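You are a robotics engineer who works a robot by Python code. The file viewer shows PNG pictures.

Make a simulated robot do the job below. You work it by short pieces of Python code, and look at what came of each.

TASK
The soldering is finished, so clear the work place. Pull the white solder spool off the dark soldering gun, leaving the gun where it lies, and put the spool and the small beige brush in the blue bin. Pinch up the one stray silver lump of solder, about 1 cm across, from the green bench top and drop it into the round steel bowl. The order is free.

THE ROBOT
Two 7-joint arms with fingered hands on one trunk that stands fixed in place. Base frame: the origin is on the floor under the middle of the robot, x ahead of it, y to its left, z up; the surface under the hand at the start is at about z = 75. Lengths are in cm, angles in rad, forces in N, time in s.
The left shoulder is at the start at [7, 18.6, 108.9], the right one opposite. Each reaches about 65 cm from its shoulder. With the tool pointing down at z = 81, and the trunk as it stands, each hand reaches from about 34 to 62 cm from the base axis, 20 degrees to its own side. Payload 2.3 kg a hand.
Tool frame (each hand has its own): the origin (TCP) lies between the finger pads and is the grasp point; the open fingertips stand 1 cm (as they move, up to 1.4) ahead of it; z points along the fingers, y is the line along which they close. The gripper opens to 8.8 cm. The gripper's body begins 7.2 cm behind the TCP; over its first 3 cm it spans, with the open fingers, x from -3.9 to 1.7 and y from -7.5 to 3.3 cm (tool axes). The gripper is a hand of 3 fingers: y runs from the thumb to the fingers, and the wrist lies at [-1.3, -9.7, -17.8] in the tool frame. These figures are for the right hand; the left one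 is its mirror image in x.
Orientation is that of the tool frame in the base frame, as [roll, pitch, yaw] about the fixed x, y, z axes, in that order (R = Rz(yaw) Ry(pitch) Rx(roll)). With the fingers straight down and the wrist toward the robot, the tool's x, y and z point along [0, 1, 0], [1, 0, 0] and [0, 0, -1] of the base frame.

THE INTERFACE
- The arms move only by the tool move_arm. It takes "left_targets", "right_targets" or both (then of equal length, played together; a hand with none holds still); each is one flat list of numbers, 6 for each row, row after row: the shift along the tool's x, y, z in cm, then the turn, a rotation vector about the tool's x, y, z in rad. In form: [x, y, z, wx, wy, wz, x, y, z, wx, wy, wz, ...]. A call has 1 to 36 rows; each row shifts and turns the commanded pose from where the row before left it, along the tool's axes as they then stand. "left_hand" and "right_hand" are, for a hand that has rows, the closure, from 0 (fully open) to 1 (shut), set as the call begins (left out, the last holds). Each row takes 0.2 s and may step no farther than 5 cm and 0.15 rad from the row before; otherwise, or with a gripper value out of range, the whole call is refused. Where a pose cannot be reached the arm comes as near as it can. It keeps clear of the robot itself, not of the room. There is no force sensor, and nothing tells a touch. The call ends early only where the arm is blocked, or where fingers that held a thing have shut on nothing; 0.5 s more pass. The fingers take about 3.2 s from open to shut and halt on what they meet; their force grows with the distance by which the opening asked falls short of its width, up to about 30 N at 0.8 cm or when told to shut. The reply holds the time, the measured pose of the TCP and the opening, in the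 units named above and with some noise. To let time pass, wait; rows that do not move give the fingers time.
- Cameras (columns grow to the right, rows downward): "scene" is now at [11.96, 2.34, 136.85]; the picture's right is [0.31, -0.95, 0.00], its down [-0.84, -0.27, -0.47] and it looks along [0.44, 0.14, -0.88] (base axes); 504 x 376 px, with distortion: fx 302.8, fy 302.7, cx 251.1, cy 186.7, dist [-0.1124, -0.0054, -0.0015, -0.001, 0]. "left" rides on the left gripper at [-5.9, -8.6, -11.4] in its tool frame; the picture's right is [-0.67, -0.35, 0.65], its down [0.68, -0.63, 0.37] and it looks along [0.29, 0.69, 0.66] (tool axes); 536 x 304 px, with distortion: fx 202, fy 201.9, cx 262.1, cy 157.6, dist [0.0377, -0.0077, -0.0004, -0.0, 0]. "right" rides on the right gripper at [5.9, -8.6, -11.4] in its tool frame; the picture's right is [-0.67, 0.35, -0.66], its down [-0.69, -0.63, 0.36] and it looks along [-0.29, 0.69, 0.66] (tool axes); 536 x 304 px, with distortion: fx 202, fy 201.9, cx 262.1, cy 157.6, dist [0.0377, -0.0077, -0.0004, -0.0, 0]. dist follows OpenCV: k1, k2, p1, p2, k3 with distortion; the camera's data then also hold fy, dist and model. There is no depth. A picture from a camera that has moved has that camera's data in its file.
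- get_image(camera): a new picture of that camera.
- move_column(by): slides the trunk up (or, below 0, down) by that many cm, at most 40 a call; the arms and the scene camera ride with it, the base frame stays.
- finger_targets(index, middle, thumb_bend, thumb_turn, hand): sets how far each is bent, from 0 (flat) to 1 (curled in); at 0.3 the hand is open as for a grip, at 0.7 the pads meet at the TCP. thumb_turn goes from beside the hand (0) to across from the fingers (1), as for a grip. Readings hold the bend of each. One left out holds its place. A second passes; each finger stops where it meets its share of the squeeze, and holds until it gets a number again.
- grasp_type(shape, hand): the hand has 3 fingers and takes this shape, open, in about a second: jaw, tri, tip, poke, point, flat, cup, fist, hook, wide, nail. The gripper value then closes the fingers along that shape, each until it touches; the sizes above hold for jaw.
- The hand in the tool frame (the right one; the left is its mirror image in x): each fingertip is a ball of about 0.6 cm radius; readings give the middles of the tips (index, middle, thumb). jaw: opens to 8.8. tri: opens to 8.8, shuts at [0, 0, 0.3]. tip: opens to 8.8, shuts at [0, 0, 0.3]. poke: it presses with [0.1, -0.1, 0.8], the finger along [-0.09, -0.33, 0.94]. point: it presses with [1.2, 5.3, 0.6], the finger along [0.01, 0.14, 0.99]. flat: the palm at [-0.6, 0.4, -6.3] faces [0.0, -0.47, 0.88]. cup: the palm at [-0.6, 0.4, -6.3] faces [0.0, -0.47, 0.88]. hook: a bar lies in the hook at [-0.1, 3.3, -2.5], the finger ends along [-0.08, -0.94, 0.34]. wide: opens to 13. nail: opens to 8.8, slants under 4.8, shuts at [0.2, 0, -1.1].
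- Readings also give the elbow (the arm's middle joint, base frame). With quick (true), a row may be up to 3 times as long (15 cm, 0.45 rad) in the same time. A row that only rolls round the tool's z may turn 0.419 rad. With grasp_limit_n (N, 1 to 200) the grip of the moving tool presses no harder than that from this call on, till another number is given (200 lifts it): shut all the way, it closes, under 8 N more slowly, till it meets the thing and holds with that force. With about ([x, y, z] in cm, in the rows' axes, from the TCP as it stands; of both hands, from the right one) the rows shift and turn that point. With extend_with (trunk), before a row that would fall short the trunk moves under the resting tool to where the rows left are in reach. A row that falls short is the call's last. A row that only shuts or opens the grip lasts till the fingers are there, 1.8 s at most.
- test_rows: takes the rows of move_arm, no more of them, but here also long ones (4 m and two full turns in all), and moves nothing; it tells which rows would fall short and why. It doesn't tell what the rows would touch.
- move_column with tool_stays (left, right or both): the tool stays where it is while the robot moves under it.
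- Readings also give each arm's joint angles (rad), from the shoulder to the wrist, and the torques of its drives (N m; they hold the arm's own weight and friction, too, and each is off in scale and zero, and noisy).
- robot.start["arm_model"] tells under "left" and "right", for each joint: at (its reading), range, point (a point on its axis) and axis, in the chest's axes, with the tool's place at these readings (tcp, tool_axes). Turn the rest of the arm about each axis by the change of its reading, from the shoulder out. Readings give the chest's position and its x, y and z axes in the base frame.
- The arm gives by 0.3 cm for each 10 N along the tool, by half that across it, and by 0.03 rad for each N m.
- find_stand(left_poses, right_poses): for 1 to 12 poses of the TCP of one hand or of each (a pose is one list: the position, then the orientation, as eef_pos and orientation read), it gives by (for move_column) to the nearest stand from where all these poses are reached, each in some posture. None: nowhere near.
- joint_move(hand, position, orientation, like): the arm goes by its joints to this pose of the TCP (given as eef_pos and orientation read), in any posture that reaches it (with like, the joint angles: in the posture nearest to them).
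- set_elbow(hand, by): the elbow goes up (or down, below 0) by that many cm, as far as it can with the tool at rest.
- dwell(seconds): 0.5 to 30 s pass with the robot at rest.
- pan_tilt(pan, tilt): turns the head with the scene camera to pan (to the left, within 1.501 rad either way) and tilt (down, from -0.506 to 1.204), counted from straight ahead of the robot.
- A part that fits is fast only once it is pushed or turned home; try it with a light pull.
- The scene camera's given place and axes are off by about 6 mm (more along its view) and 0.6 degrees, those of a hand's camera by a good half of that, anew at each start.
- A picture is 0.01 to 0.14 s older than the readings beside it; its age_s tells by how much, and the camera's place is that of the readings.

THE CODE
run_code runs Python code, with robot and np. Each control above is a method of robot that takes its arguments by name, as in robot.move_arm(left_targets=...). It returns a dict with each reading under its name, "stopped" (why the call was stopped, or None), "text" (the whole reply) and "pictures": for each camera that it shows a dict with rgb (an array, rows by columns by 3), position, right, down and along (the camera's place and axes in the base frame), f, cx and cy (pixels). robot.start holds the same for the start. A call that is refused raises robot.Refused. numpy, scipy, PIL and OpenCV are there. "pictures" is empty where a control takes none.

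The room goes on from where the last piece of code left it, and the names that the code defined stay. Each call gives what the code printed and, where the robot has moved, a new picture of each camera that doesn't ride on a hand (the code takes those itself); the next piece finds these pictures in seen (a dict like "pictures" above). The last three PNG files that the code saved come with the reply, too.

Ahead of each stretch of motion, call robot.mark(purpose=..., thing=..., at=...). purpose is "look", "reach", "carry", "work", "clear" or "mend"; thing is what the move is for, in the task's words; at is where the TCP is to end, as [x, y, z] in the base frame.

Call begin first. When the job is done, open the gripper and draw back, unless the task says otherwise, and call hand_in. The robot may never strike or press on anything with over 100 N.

Request:
begin()

```text
The code runs in /workdir/runs/start0.
t: 0.0
left_eef_pos: [30.11, 34.17, 101.27]
left_orientation: [3.141, -0.001, 1.57]
left_opening: 8.73
left_shape: jaw
left_bend: [0.3, 0.3, 0.3, 0.97]
left_fingertips: [[-0.45, 4.91, 0.23], [0.89, 5.01, 0.26], [-0.04, -4.98, 0.1]]
left_joint angles: [2.606, -0.209, -1.276, 2.238, -1.756, 1.18, 1.204]
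left_joint torques: [3.43, -1.04, -1.41, -1.79, 0.28, 0.12, 0.07]
left_elbow: [18.99, 15.89, 128.05]
right_eef_pos: [45.23, 3.39, 105.71]
right_orientation: [-3.141, 0.0, 1.572]
right_opening: 8.77
right_shape: jaw
right_bend: [0.3, 0.3, 0.3, 0.97]
right_fingertips: [[0.48, 4.93, 0.17], [-0.89, 4.98, 0.3], [0.04, -5.03, 0.11]]
right_joint angles: [2.485, -0.094, 0.932, 1.311, 2.063, 1.037, -1.96]
right_joint torques: [5.11, 2.26, 1.5, -2.89, -0.29, -0.23, -0.09]
right_elbow: [22.23, -14.58, 126.13]
trunk travel left (down, up): [-64.7, 19.3]
chest position: [0.59, 0.26, 108.86]
chest axes: [[1.0, -0.0002, -0.0041], [0.0002, 1.0, -0.0018], [0.0041, 0.0018, 1.0]]
head pan, tilt: [0.316, 1.08]
at 0 s; pictures: scene
```

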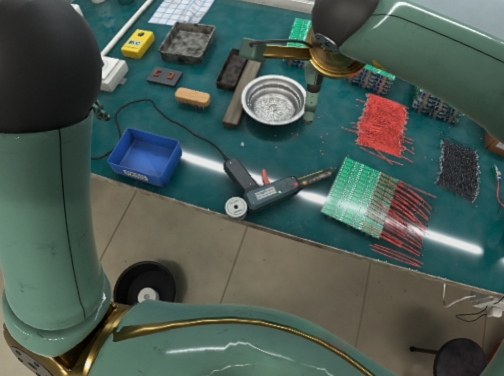

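```python
from PIL import Image
import cv2, json
print(robot.start.keys())
print(robot.start['arm_model'])
pics={}
for c in ['scene','left','right']:
    r=robot.get_image(camera=c)
    p=r['pictures'][c]
    pics[c]=p
    print(c,{k:v for k,v in p.items() if k!='rgb'})
    im=Image.fromarray(p['rgb']); im=im.resize((im.width*3,im.height*3),Image.LANCZOS); im.save(f'{c}0.png')
```

```text
dict_keys(['stopped', 'text', 't', 'left_eef_pos', 'left_orientation', 'left_opening', 'left_shape', 'left_bend', 'left_fingertips', 'left_joint angles', 'left_joint torques', 'left_elbow', 'right_eef_pos', 'right_orientation', 'right_opening', 'right_shape', 'right_bend', 'right_fingertips', 'right_joint angles', 'right_joint torques', 'right_elbow', 'trunk travel left (down, up)', 'chest position', 'chest axes', 'head pan, tilt', 'pictures', 'arm_model'])
{'left': {'at': [2.60647, -0.20874, -1.27618, 2.23716, -1.75528, 1.18037, 1.2048], 'range': [[-1.15192, 2.96706], [-0.40143, 2.56563], [-2.56563, 2.56563], [0.03491, 2.51327], [-2.86234, 2.86234], [-2.00713, 2.00713], [-3.00197, 3.00197]], 'point': [[6.55, 13.02, 0.02], [6.55, 18.4, 0.03], [9.95, 16.96, 5.82], [18.69, 15.77, 19.38], [19.88, 22.57, 17.56], [19.44, 35.0, 10.37], [22.79, 35.0, 6.0]], 'axis': [[0.0, -1.0, -0.0018], [-0.8623, -0.0009, 0.5064], [-0.4954, 0.2088, -0.8432], [-0.7947, 0.2831, 0.537], [0.0304, -0.8649, 0.501], [-0.7417, -0.3555, -0.5687], [-0.608, -0.0016, 0.7939]], 'slides': [False, False, False, False, False, False, False], 'tcp': [29.27, 33.77, -7.34], 'tool_axes': [[0.001, 1.0, 0.0028], [1.0, -0.001, 0.0078], [0.0078, 0.0028, -1.0]]}, 'right': {'at': [2.48622, -0.0946, 0.93201, 1.31074, 2.06211, 1.03742, -1.96053], 'range': [[-1.15192, 2.96706], [-0.40143, 2.56563], [-2.56563, 2.56563], [0.03491, 2.51327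], [-2.86234, 2.86234], [-2.00713, 2.00713], [-3.00197, 3.00197]], 'point': [[6.55, -13.42, -0.03], [6.55, -18.79, -0.04], [10.69, -18.15, 5.4], [21.34, -14.82, 17.12], [26.28, -9.7, 17.76], [34.45, 1.74, 14.85], [37.79, 1.76, 10.48]], 'axis': [[0.0, -1.0, -0.0018], [0.7953, 0.0011, -0.6062], [0.6035, 0.093, 0.7919], [-0.6726, 0.5928, 0.4429], [0.569, 0.797, -0.2026], [-0.7345, 0.3817, -0.5611], [0.6077, 0.0021, -0.7941]], 'slides': [False, False, False, False, False, False, False], 'tcp': [44.27, 3.06, -2.86], 'tool_axes': [[0.0003, 1.0, 0.0029], [1.0, -0.0003, 0.0074], [0.0074, 0.0029, -1.0]]}}
scene {'position': array([ 11.96,   2.34, 136.85]), 'right': array([ 3.101e-01, -9.507e-01,  4.000e-04]), 'down': array([-0.8403, -0.2743, -0.4675]), 'along': array([ 0.4446,  0.1446, -0.884 ]), 'f': 302.8, 'cx': 251.1, 'cy': 186.7, 'fy': 302.7, 'dist': array([-0.1124, -0.0054, -0.0015, -0.001 ,  0.    ]), 'model': 'radial', 'age_s': 0.028}
left {'position': array([ 21.6 ,  28.29, 112.61]), 'right': array([-0.35  , -0.6696, -0.655 ]), 'down': array([-0.6285,  0.6864, -0.3658]), 'along': array([ 0.6947,  0.2837, -0.6611]), 'f': 202.0, 'cx': 262.1, 'cy': 157.6, 'fy': 201.9, 'dist': array([ 0.0377, -0.0077, -0.0004, -0.    ,  0.    ]), 'model': 'radial', 'age_s': 0.032}
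right {'position': array([ 36.6 ,   9.37, 117.26]), 'right': array([ 0.3484, -0.6696,  0.656 ]), 'down': array([-0.6297, -0.6856, -0.3653]), 'along': array([ 0.6943, -0.2858, -0.6605]), 'f': 202.0, 'cx': 262.1, 'cy': 157.6, 'fy': 201.9, 'dist': array([ 0.0377, -0.0077, -0.0004, -0.    ,  0.    ]), 'model': 'radial', 'age_s': 0.043}
at 0 s; pictures: scene0.png, left0.png, right0.png
```

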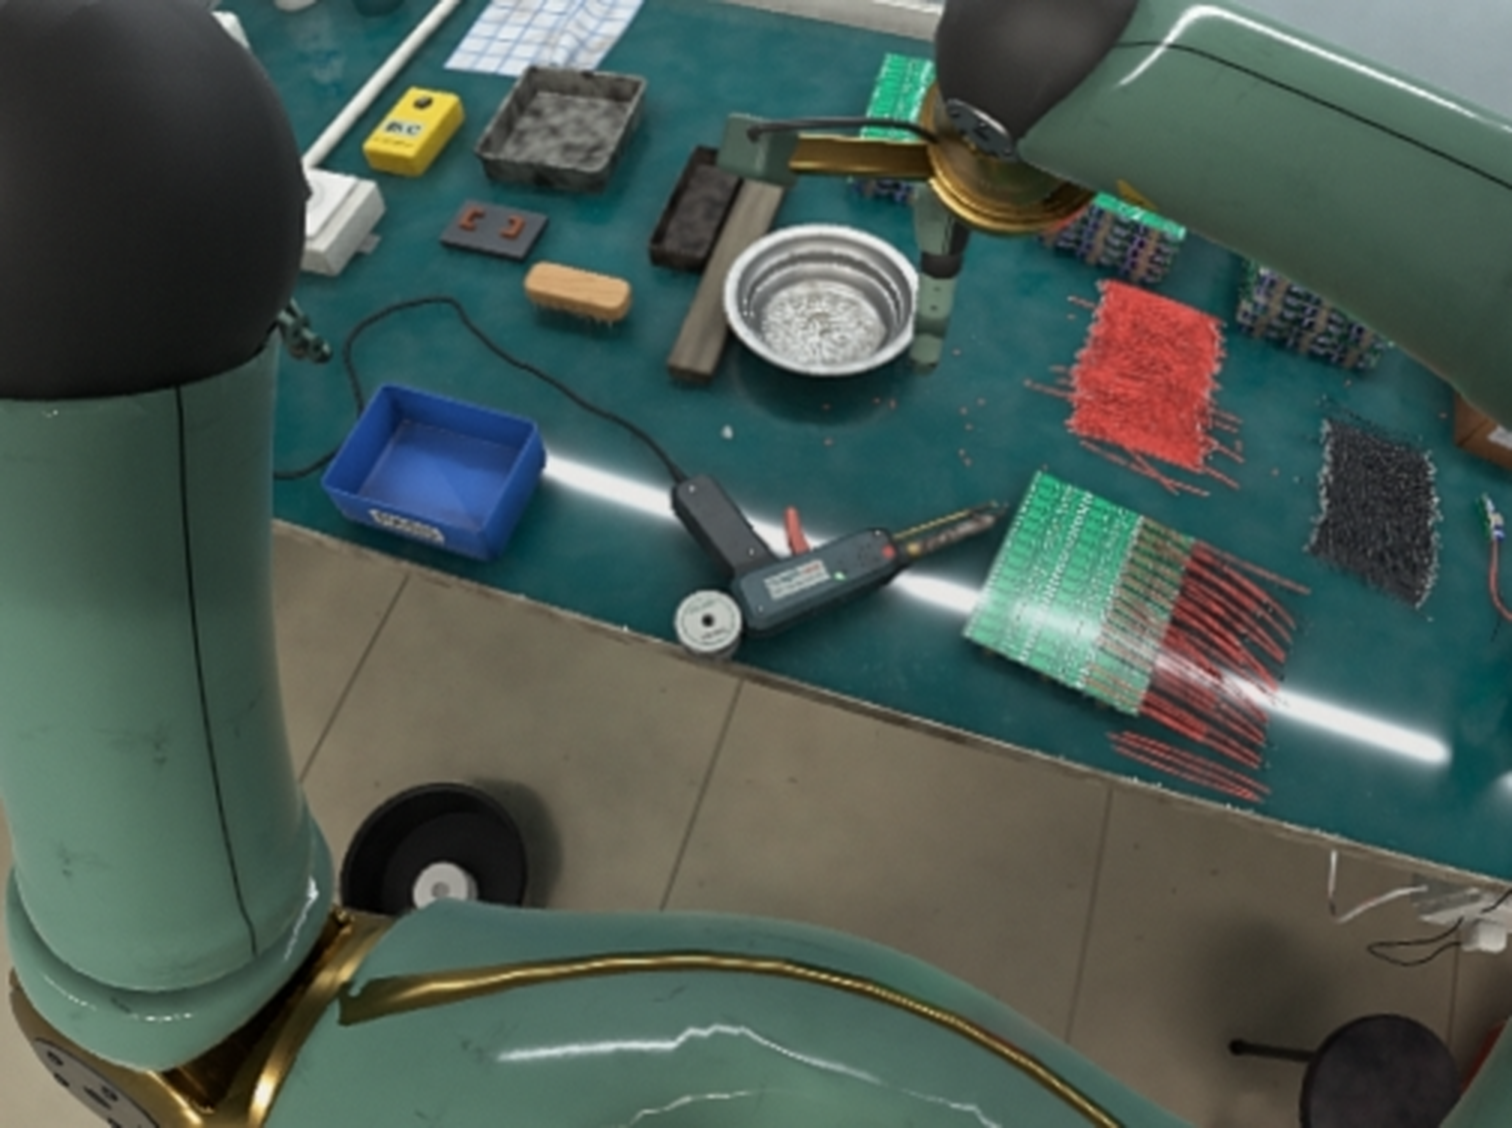

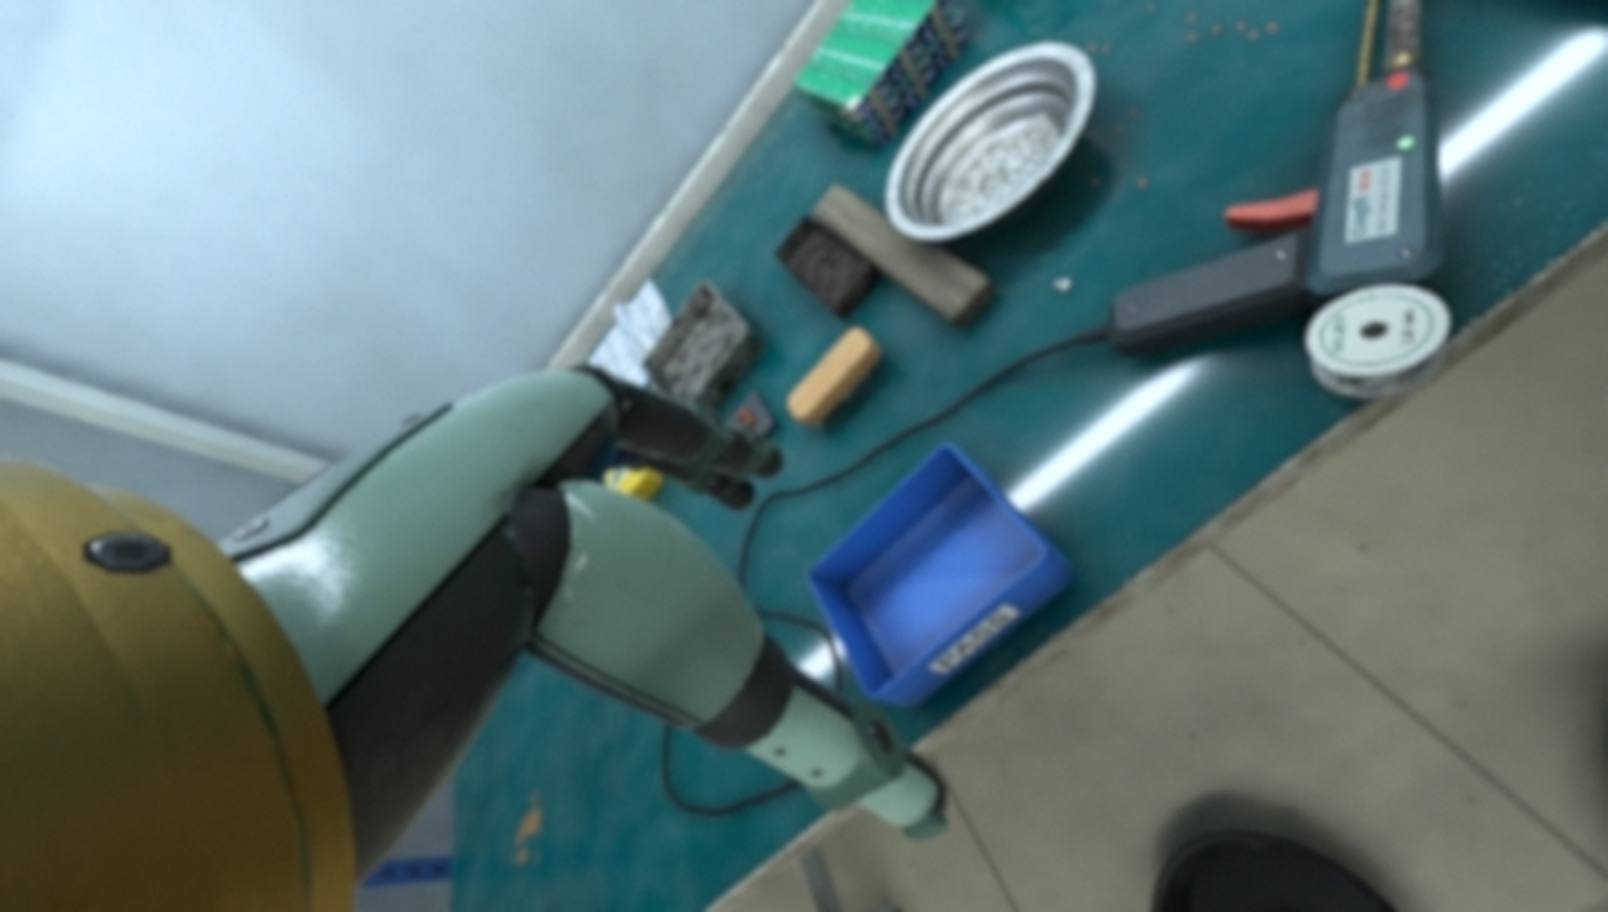

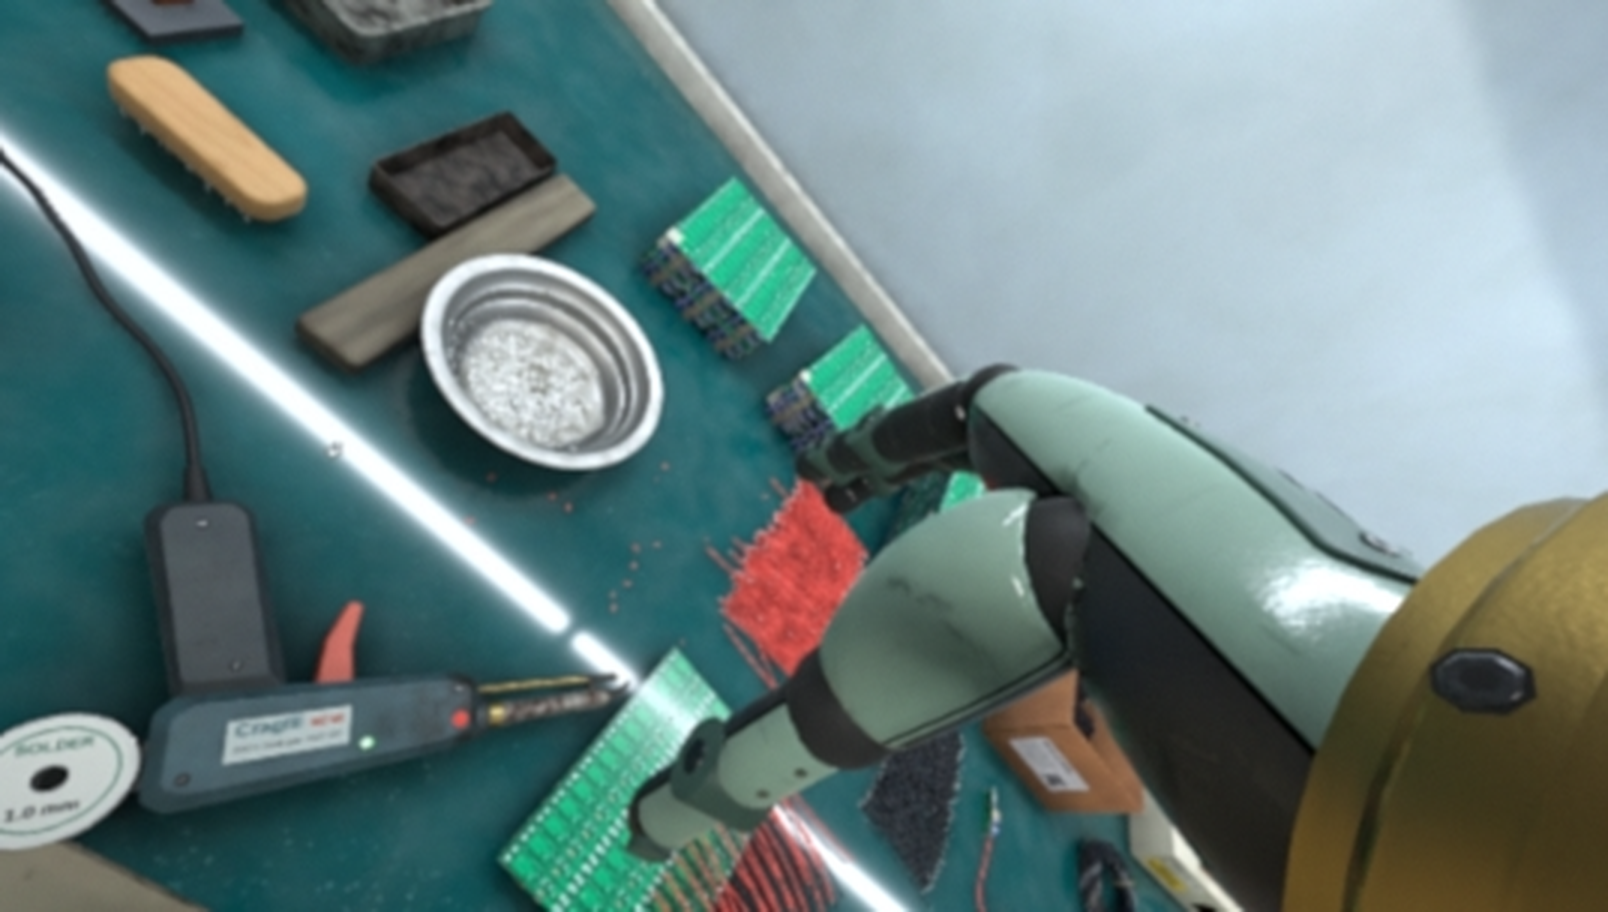

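```python
from scipy.spatial.transform import Rotation as Rot
def Kof(p): return np.array([[p['f'],0,p['cx']],[0,p.get('fy',p['f']),p['cy']],[0,0,1.]])
def Rof(p):
    R=np.array([p['right'],p['down'],p['along']],float).T
    u,s,vt=np.linalg.svd(R); return u@vt
def ray(p,uv):
    x=cv2.undistortPointsIter(np.array([[uv]],float),Kof(p),np.array(p['dist'],float),None,None,(cv2.TERM_CRITERIA_COUNT|cv2.TERM_CRITERIA_EPS,50,1e-9))[0,0]
    d=Rof(p)@np.array([x[0],x[1],1]); return np.array(p['position'],float),d/np.linalg.norm(d)
def proj(p,X):
    X=np.atleast_2d(np.array(X,float)); Xc=(X-p['position'])@Rof(p)
    return cv2.projectPoints(Xc,np.zeros(3),np.zeros(3),Kof(p),np.array(p['dist'],float))[0][:,0]
def onz(p,uv,z):
    o,d=ray(p,uv); return o+d*(z-o[2])/d[2]
def tri(obs):
    A=np.zeros((3,3));b=np.zeros(3);rs=[]
    for p,uv in obs:
        o,d=ray(p,uv);M=np.eye(3)-np.outer(d,d);A+=M;b+=M@o;rs.append((o,M))
    X=np.linalg.solve(A,b); return X,[round(float(np.linalg.norm(M@(X-o))),2) for o,M in rs]
def U(u,v,s=3): return ((u+.5)/s-.5,(v+.5)/s-.5)
def crop(p,c,half,name,s=8,marks=None):
    x0=int(c[0]-half);y0=int(c[1]-half)
    im=Image.fromarray(p['rgb']).crop((x0,y0,x0+2*half,y0+2*half)).resize((2*half*s,2*half*s),Image.BICUBIC)
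    a=np.array(im)
    if marks is not None:
        for m in marks:
            q=(int(round((m[0]-x0+.5)*s-.5)),int(round((m[1]-y0+.5)*s-.5)))
            cv2.circle(a,q,2,(255,0,255),-1)
    Image.fromarray(a).save(name); print(name,'origin',x0,y0,'scale',s); return x0,y0,s
np.set_printoptions(precision=2,suppress=True)
S,L,R_=pics['scene'],pics['left'],pics['right']
for n,o in {'lump':[(727,432),(1063,285),(335,449)],'spool':[(708,620),(1374,329),(49,778)],'red':[(888,552),(1398,80),(460,719)],'led':[(840,576),(1405,143),(367,742)],'screw1':[(692,489),(1122,305),(204,523)],'screw2':[(752,551),(1281,255),(236,665)],'screw3':[(761,609),(1407,253),(182,779)],'trig':[(791,509),(1227,214),(356,603)]}.items():
    print(n,*tri([(p,U(*uv)) for p,uv in zip([S,L,R_],o)]), tri([(p,U(*uv)) for p,uv in list(zip([S,L,R_],o))[1:]])[0])
crop(S,(250,190),45,'c1.png',10);crop(L,(450,100),45,'c2.png',10);crop(R_,(50,245),50,'c3.png',10)
```

```text
lump [53.81 18.17 75.37] [0.18, 0.05, 0.16] [53.97 18.09 75.2 ]
spool [36.21 13.57 77.99] [0.16, 0.22, 0.13] [36.28 13.55 78.07]
red [45.31  2.73 78.41] [0.19, 0.23, 0.19] [45.41  2.66 78.39]
led [42.32  5.57 78.38] [0.18, 0.22, 0.16] [42.4   5.53 78.4 ]
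screw1 [46.09 18.19 78.62] [0.4, 0.49, 0.31] [46.26 18.11 78.72]
screw2 [42.18 12.27 78.37] [0.08, 0.15, 0.15] [42.23 12.24 78.34]
screw3 [37.98 10.21 78.34] [0.11, 0.15, 0.14] [38.03 10.16 78.33]
trig [47.31 10.78 77.14] [0.14, 0.16, 0.12] [47.38 10.74 77.13]
c1.png origin 205 145 scale 10
c2.png origin 405 55 scale 10
c3.png origin 0 195 scale 10
at 0 s; pictures: c1.png, c2.png, c3.png
```

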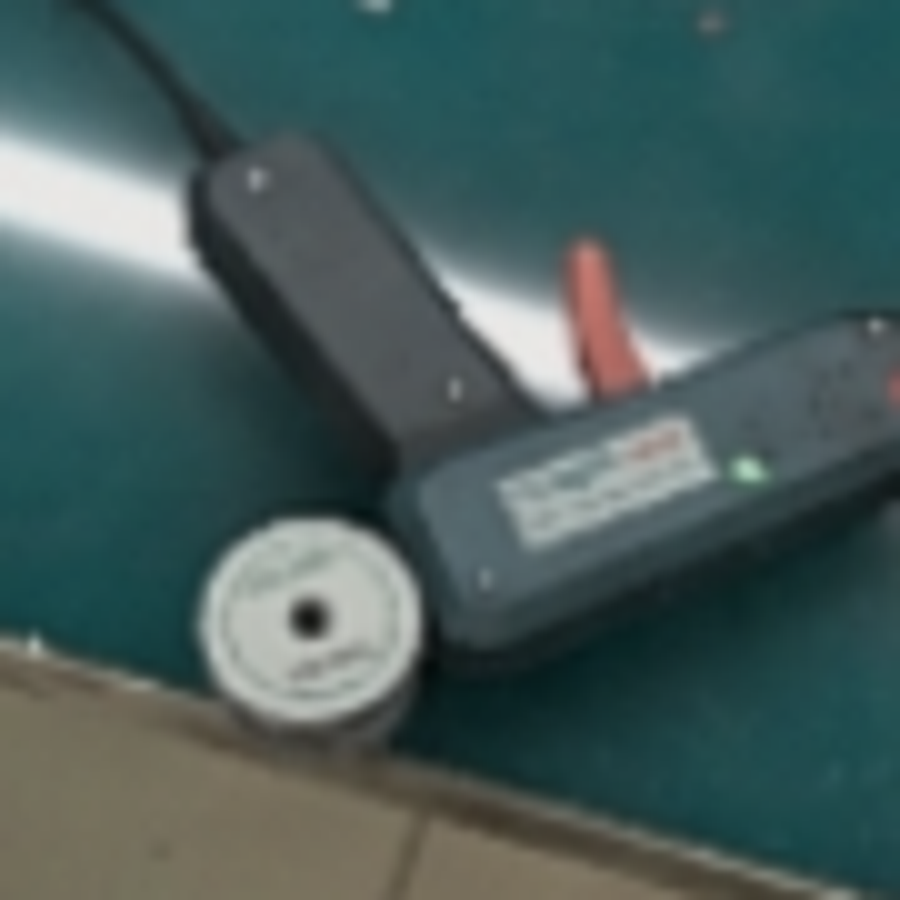

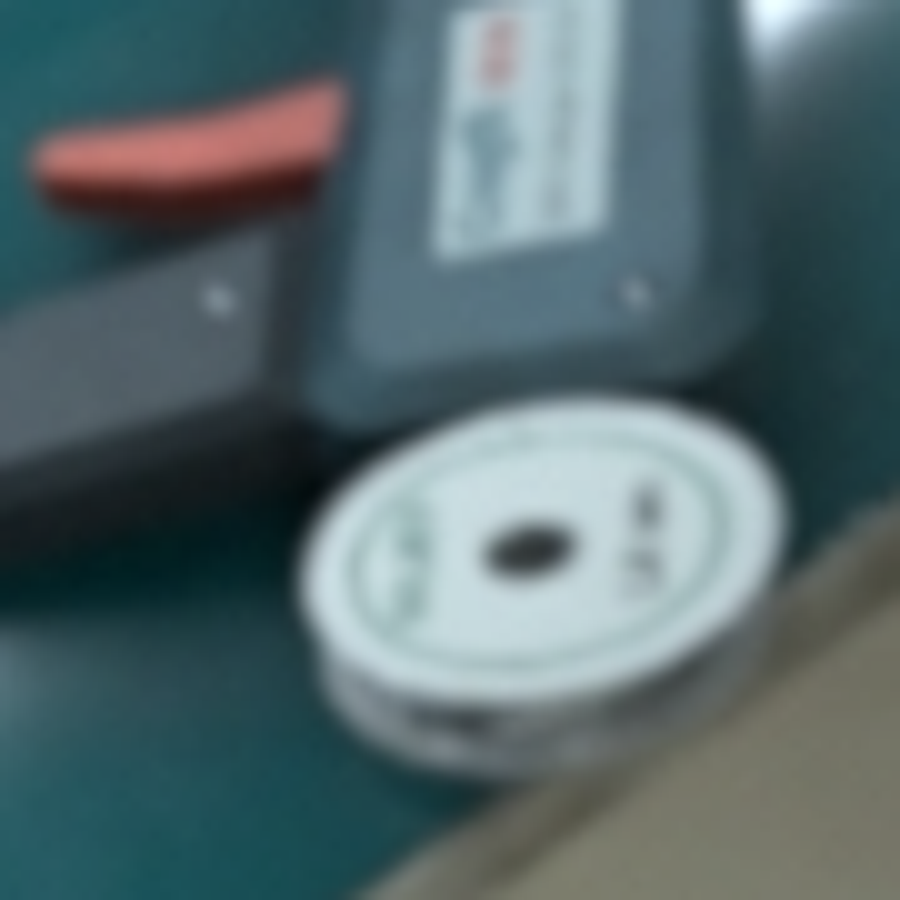

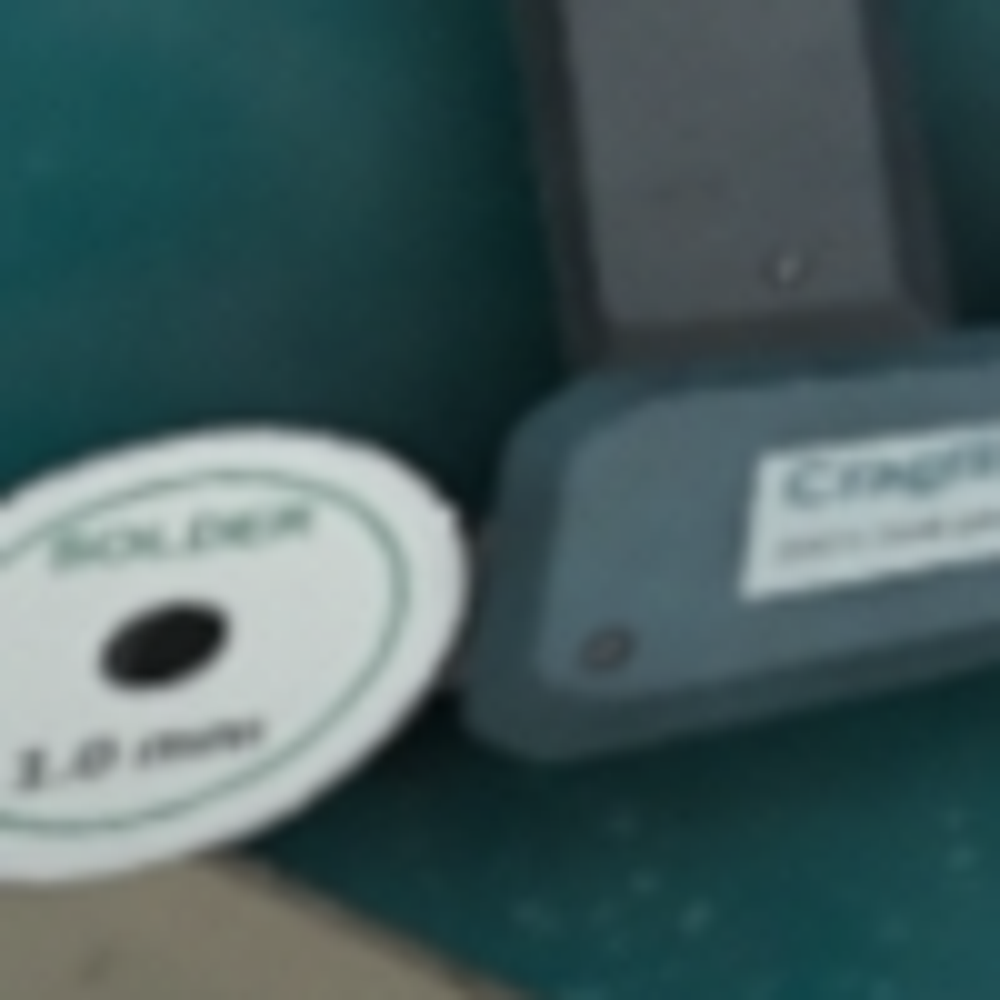

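```python
def ortho(p,z,xr,yr,s=20,grid=5):
    xs=np.arange(xr[1],xr[0],-1/s); ys=np.arange(yr[1],yr[0],-1/s)
    Y,X=np.meshgrid(ys,xs); P=np.stack([X,Y,np.full_like(X,z)],-1).reshape(-1,3)
    Xc=(P-p['position'])@Rof(p); x=Xc[:,0]/Xc[:,2]; y=Xc[:,1]/Xc[:,2]; r2=x*x+y*y
    k1,k2,p1,p2,k3=p['dist']; f=1+k1*r2+k2*r2*r2
    u=(x*f+2*p1*x*y+p2*(r2+2*x*x))*p['f']+p['cx']; v=(y*f+p1*(r2+2*y*y)+2*p2*x*y)*p['fy']+p['cy']
    bad=(Xc[:,2]<=0)|(r2>3.5); u[bad]=-10
    a=cv2.remap(p['rgb'],u.reshape(X.shape).astype('f4'),v.reshape(X.shape).astype('f4'),cv2.INTER_CUBIC)
    a=np.ascontiguousarray(a); b=a.copy()
    for gx in np.arange(np.ceil(xr[0]/grid)*grid,xr[1],grid):
        r=int(round((xr[1]-gx)*s)); cv2.line(b,(0,r),(a.shape[1],r),(255,255,0),1)
    for gy in np.arange(np.ceil(yr[0]/grid)*grid,yr[1],grid):
        c=int(round((yr[1]-gy)*s)); cv2.line(b,(c,0),(c,a.shape[0]),(255,255,0),1)
    a=cv2.addWeighted(a,.7,b,.3,0)
    for gx in np.arange(np.ceil(xr[0]/grid)*grid,xr[1],grid):
        cv2.putText(a,f'{gx:g}',(2,int((xr[1]-gx)*s)-2),0,.45,(255,255,0),1)
    for gy in np.arange(np.ceil(yr[0]/grid)*grid,yr[1],grid):
        cv2.putText(a,f'{gy:g}',(int((yr[1]-gy)*s)+2,12),0,.45,(255,255,0),1)
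    return a
Image.fromarray(ortho(S,78,(28,78),(-12,50),20)).save('o1.png')
Image.fromarray(ortho(L,78,(28,78),(-12,50),20)).save('o2.png')
Image.fromarray(ortho(R_,78,(28,78),(-12,50),20)).save('o3.png')
for n,o in {'bin FL':[(385,386),(811,577)],'bin FR':[(539,422),(946,444)],'bin NR':[(492,535),(1058,560)],'bin NL':[(324,485),(876,697)]}.items():
    print(n,*tri([(p,U(*uv)) for p,uv in zip([S,L],o)]))
for n,o in {'speck1':[(826,406),(1095,182),(491,477)],'speck2':[(828,441),(1141,182),(470,521)],'sp3':[(968,461),(1272,28),(614,608)]}.items():
    print(n,*tri([(p,U(*uv)) for p,uv in zip([S,L,R_],o)]),tri([(p,U(*uv)) for p,uv in list(zip([S,L,R_],o))[1:]])[0])
```

```text
bin FL [45.72 44.02 81.21] [0.04, 0.04]
bin FR [46.93 31.29 80.08] [0.0, 0.0]
bin NR [37.21 31.17 78.32] [0.18, 0.18]
bin NL [35.77 43.33 81.99] [0.03, 0.03]
speck1 [58.89 11.08 75.39] [0.16, 0.06, 0.2] [59.13 10.94 75.1 ]
speck2 [55.53  9.95 75.4 ] [0.18, 0.15, 0.23] [55.75  9.81 75.17]
sp3 [57.23 -1.51 75.36] [0.14, 0.15, 0.25] [57.5  -1.74 75.04]
at 0 s; pictures: o1.png, o2.png, o3.png
```

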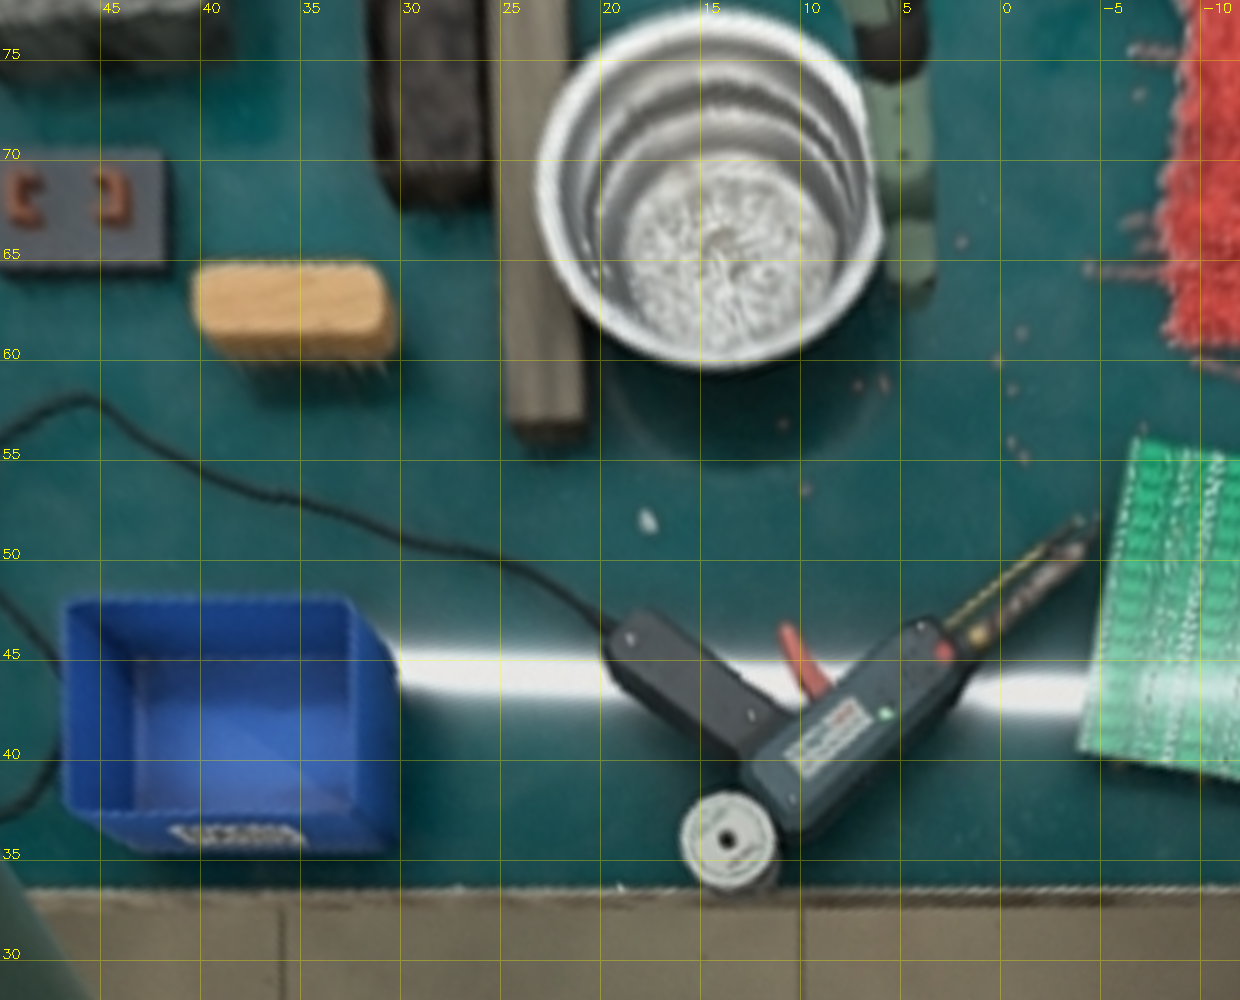

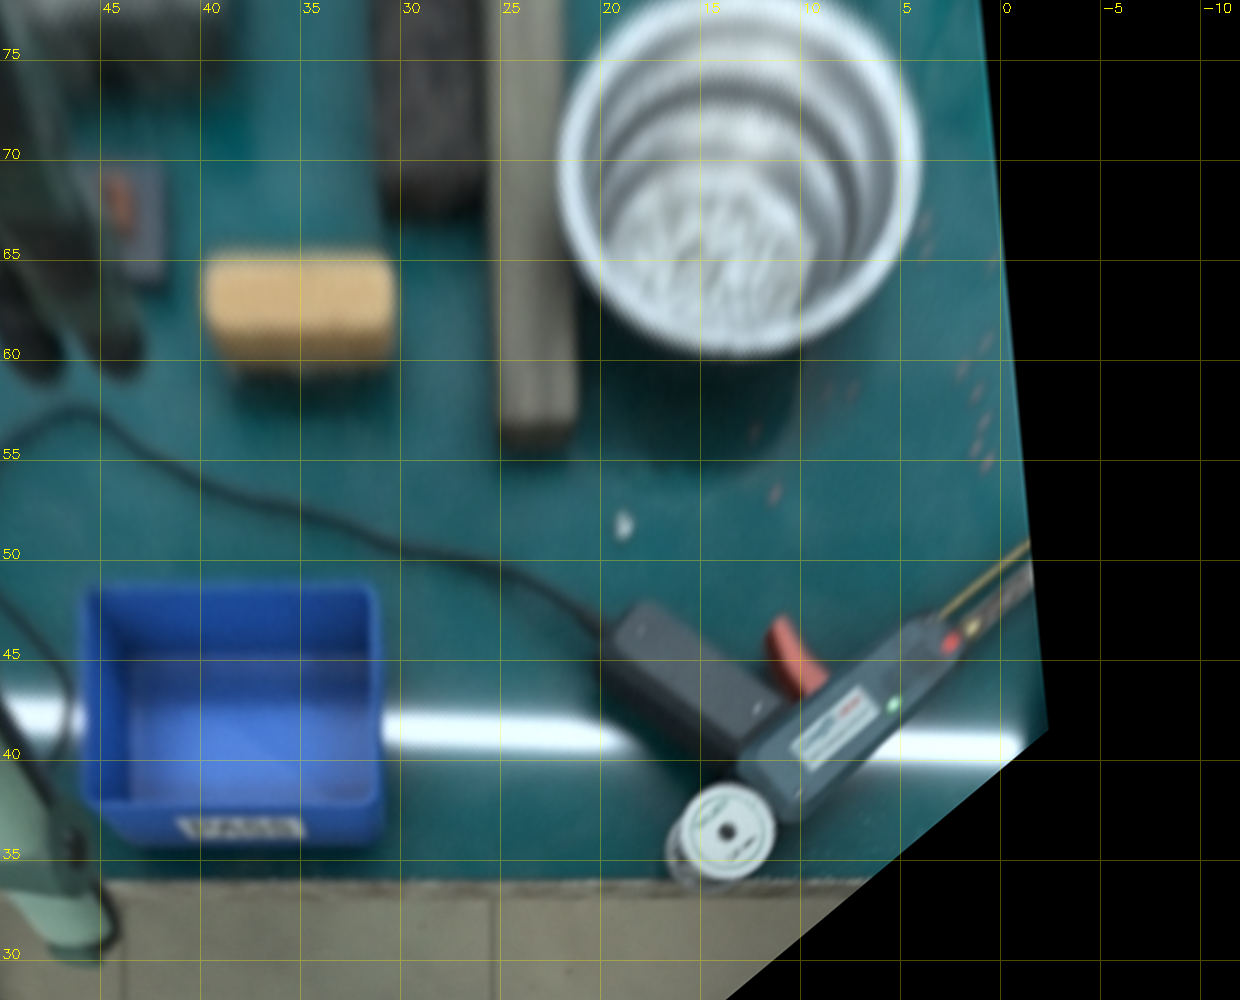

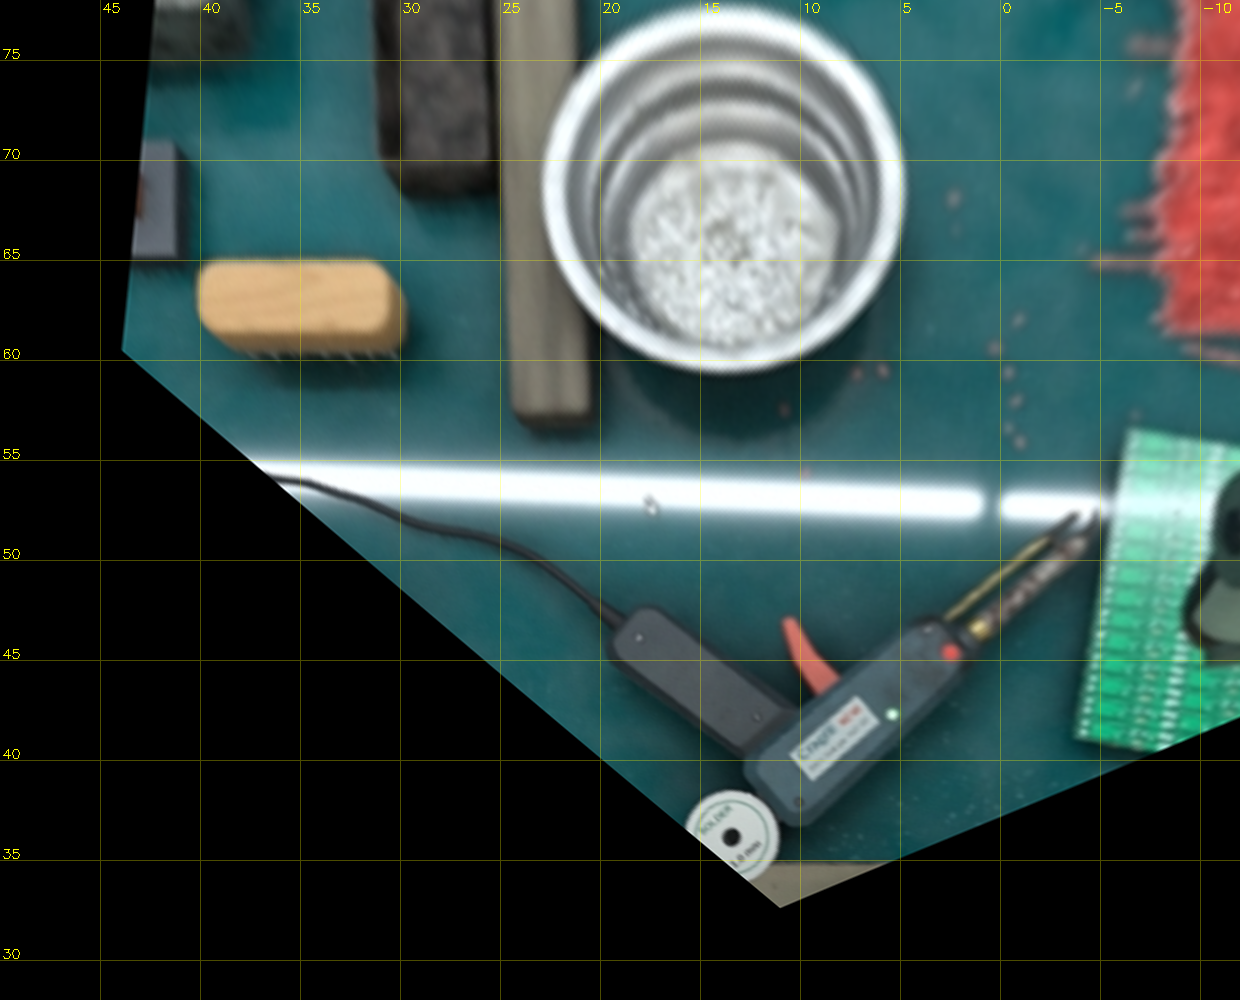

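```python
def avg(c,n=6):
    ps=[robot.get_image(camera=c)['pictures'][c] for i in range(n)]
    p=dict(ps[-1]); p['rgb']=np.mean([q['rgb'] for q in ps],0).round().astype('u1')
    for k in ['position','right','down','along']: p[k]=np.mean([q[k] for q in ps],0)
    return p
S,L,R_=avg('scene'),avg('left'),avg('right')
crop(S,(145,157),45,'c1.png',10);crop(L,(313,192),50,'c2.png',10);crop(R_,(70,45),45,'c3.png',10)
```

```text
c1.png origin 100 112 scale 10
c2.png origin 263 142 scale 10
c3.png origin 25 0 scale 10
at 0 s; pictures: c1.png, c2.png, c3.png
```

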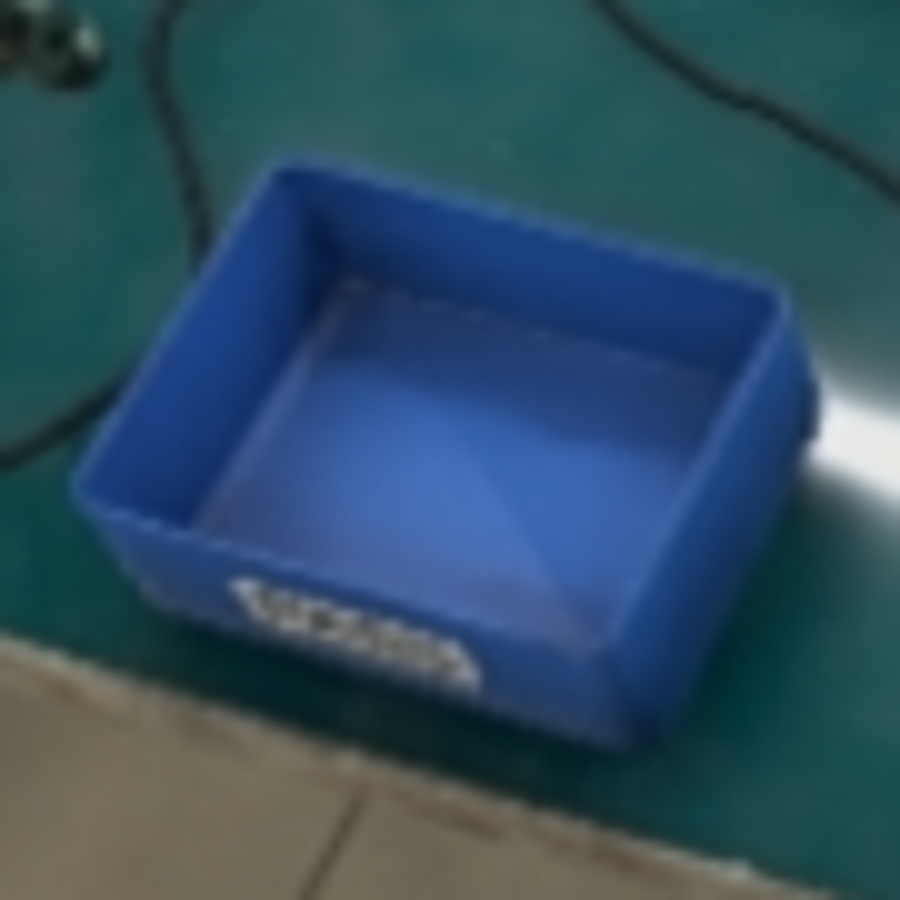

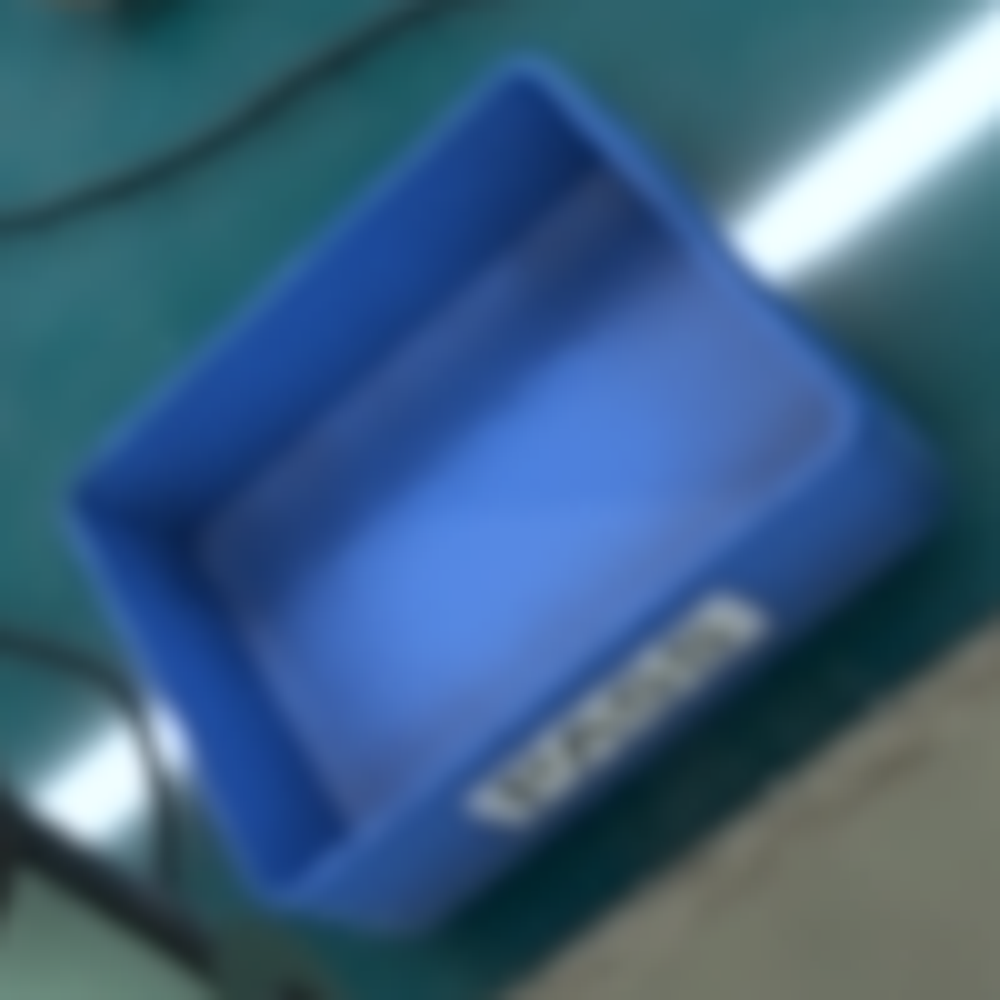

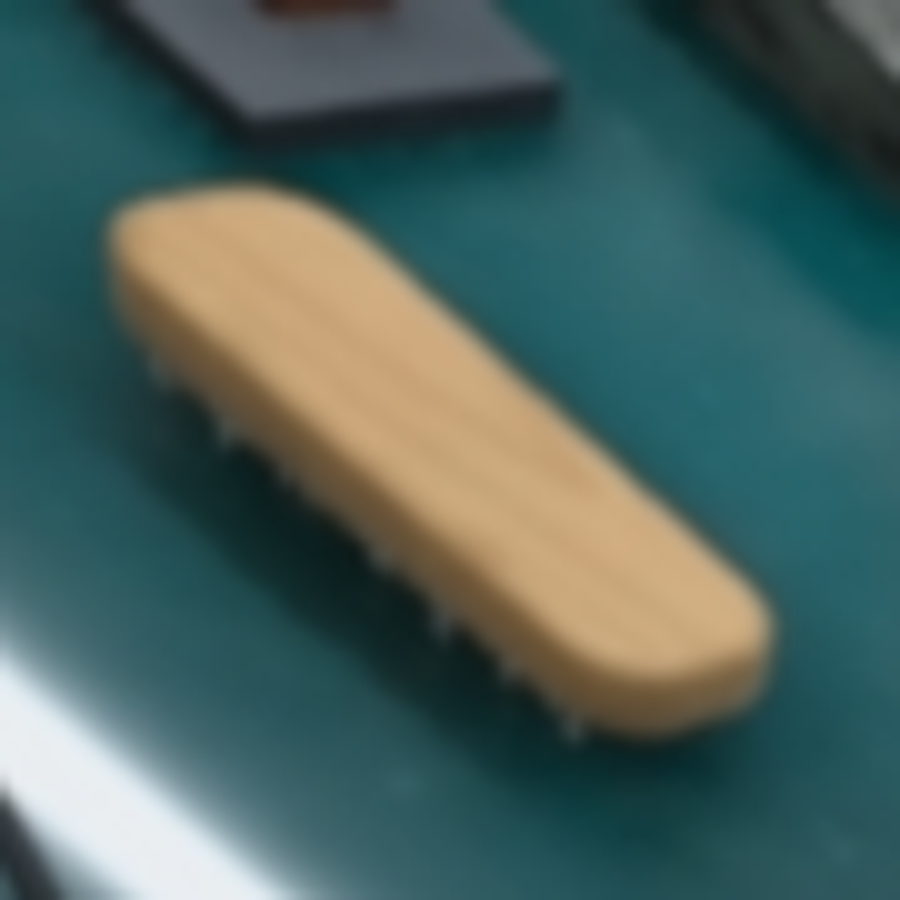

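```python
def C(o,u,v): return (o[0]+(u+.5)/o[2]-.5,o[1]+(v+.5)/o[2]-.5)
oS=(100,112,10);oL=(263,142,10);oR=(25,0,10)
for n,a,b in [('FL',(285,162),(70,500)),('FR',(785,292),(528,62)),('NR',(607,648),(853,415)),('NL',(80,495),(278,895)),('floorFL',(350,285),(195,545)),('lab1',(228,580),(465,800)),('lab2',(485,697),(775,622))]:
    print(n,*tri([(S,C(oS,*a)),(L,C(oL,*b))]))
print('floor FL',onz(S,C(oS,350,285),75.3),onz(L,C(oL,195,545),75.3),'outer NR',onz(S,C(oS,645,750),75),onz(L,C(oL,945,490),75))
for z in (78.5,79,79.5):
    print(z,[onz(R_,C(oR,*q),z)[:2] for q in [(320,430),(550,400),(180,192),(720,668)]])
print([onz(R_,C(oR,320,500),z) for z in (76.5,77,77.5)])
Image.fromarray(np.vstack([np.hstack([ortho(p,z,(56,68),(28,42),30,1) for p in (S,L,R_)]) for z in (78.6,79.0)])).save('o1.png')
Image.fromarray(np.vstack([np.hstack([ortho(p,z,(56,78),(3,25),20,5) for p in (S,L,R_)]) for z in (80,81)])).save('o2.png')
R0=np.array([[0,1,0],[1,0,0],[0,0,-1.]]).T
def ori(yaw=0,tilt=0,lean=0):
    # yaw: to the left; tilt: fingers point forward; lean: about the tool's y
    return Rot.from_euler('z',yaw,degrees=True).as_matrix()@R0@Rot.from_euler('y',lean,degrees=True).as_matrix()@Rot.from_euler('x',-tilt,degrees=True).as_matrix()
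def rpy(R): return Rot.from_matrix(R).as_euler('xyz')
def pose(p,R): return [float(v) for v in list(p)+list(rpy(R))]
print(ori(0,20,0),ori(0,0,20))
T={'spool30':([36.25,13.55,77.5],ori(30)),'spool30up':([36.25,13.55,86],ori(30)),'spool20':([36.25,13.55,77.5],ori(20)),'lump':([53.9,18.1,75],ori(0)),'bowl25':([65,14,82],ori(-5,25)),'bowl35':([65,14,82],ori(-5,35)),'bin':([41,37,78],ori(0)),'bin60':([41,37,78],ori(60)),'bin90':([39,37,78],ori(90))}
for t in (10,15,20,25,30):
    for l in (0,15): T[f'brush{t}_{l}']=([62.5,35,78],ori(0,t,l))
for k,(p,R) in T.items():
    r=robot.find_stand(left_poses=[pose(p,R)]); print(k,r['text'][:200])
```

```text
FL [45.81 44.02 81.3 ] [0.05, 0.05]
FR [46.33 31.19 80.75] [0.01, 0.01]
NR [36.8  31.14 80.38] [0.14, 0.14]
NL [35.91 43.41 82.04] [0.13, 0.13]
floorFL [45.65 43.8  77.01] [0.13, 0.13]
lab1 [35.88 40.29 80.19] [0.22, 0.22]
lab2 [36.09 34.71 77.54] [0.21, 0.21]
floor FL [46.48 44.89 75.3 ] [46.96 44.62 75.3 ] outer NR [36.8  31.76 75.  ] [37.36 31.32 75.  ]
78.5 [array([61.11, 35.66]), array([64.72, 35.32]), array([62.78, 39.78]), array([62.85, 30.22])]
79 [array([60.79, 35.32]), array([64.35, 34.99]), array([62.45, 39.39]), array([62.51, 29.95])]
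79.5 [array([60.48, 34.98]), array([63.99, 34.65]), array([62.11, 39.  ]), array([62.17, 29.68])]
[array([61.32, 35.89, 76.5 ]), array([61.01, 35.56, 77.  ]), array([60.71, 35.24, 77.5 ])]
[[ 0.    0.94  0.34]
 [ 1.    0.    0.  ]
 [ 0.    0.34 -0.94]] [[ 0.    1.    0.  ]
 [ 0.94  0.    0.34]
 [ 0.34  0.   -0.94]]
spool30 by: 0.0
spool30up by: 0.0
spool20 by: 0.0
lump by: -10.0
bowl25 by: None
bowl35 by: -20.0
bin by: 0.0
bin60 by: 0.0
bin90 by: 0.0
brush10_0 by: None
brush10_15 by: None
brush15_0 by: None
brush15_15 by: None
brush20_0 by: None
brush20_15 by: None
brush25_0 by: None
brush25_15 by: -20.0
brush30_0 by: None
brush30_15 by: -20.0
at 0 s; pictures: scene, o1.png, o2.png
```

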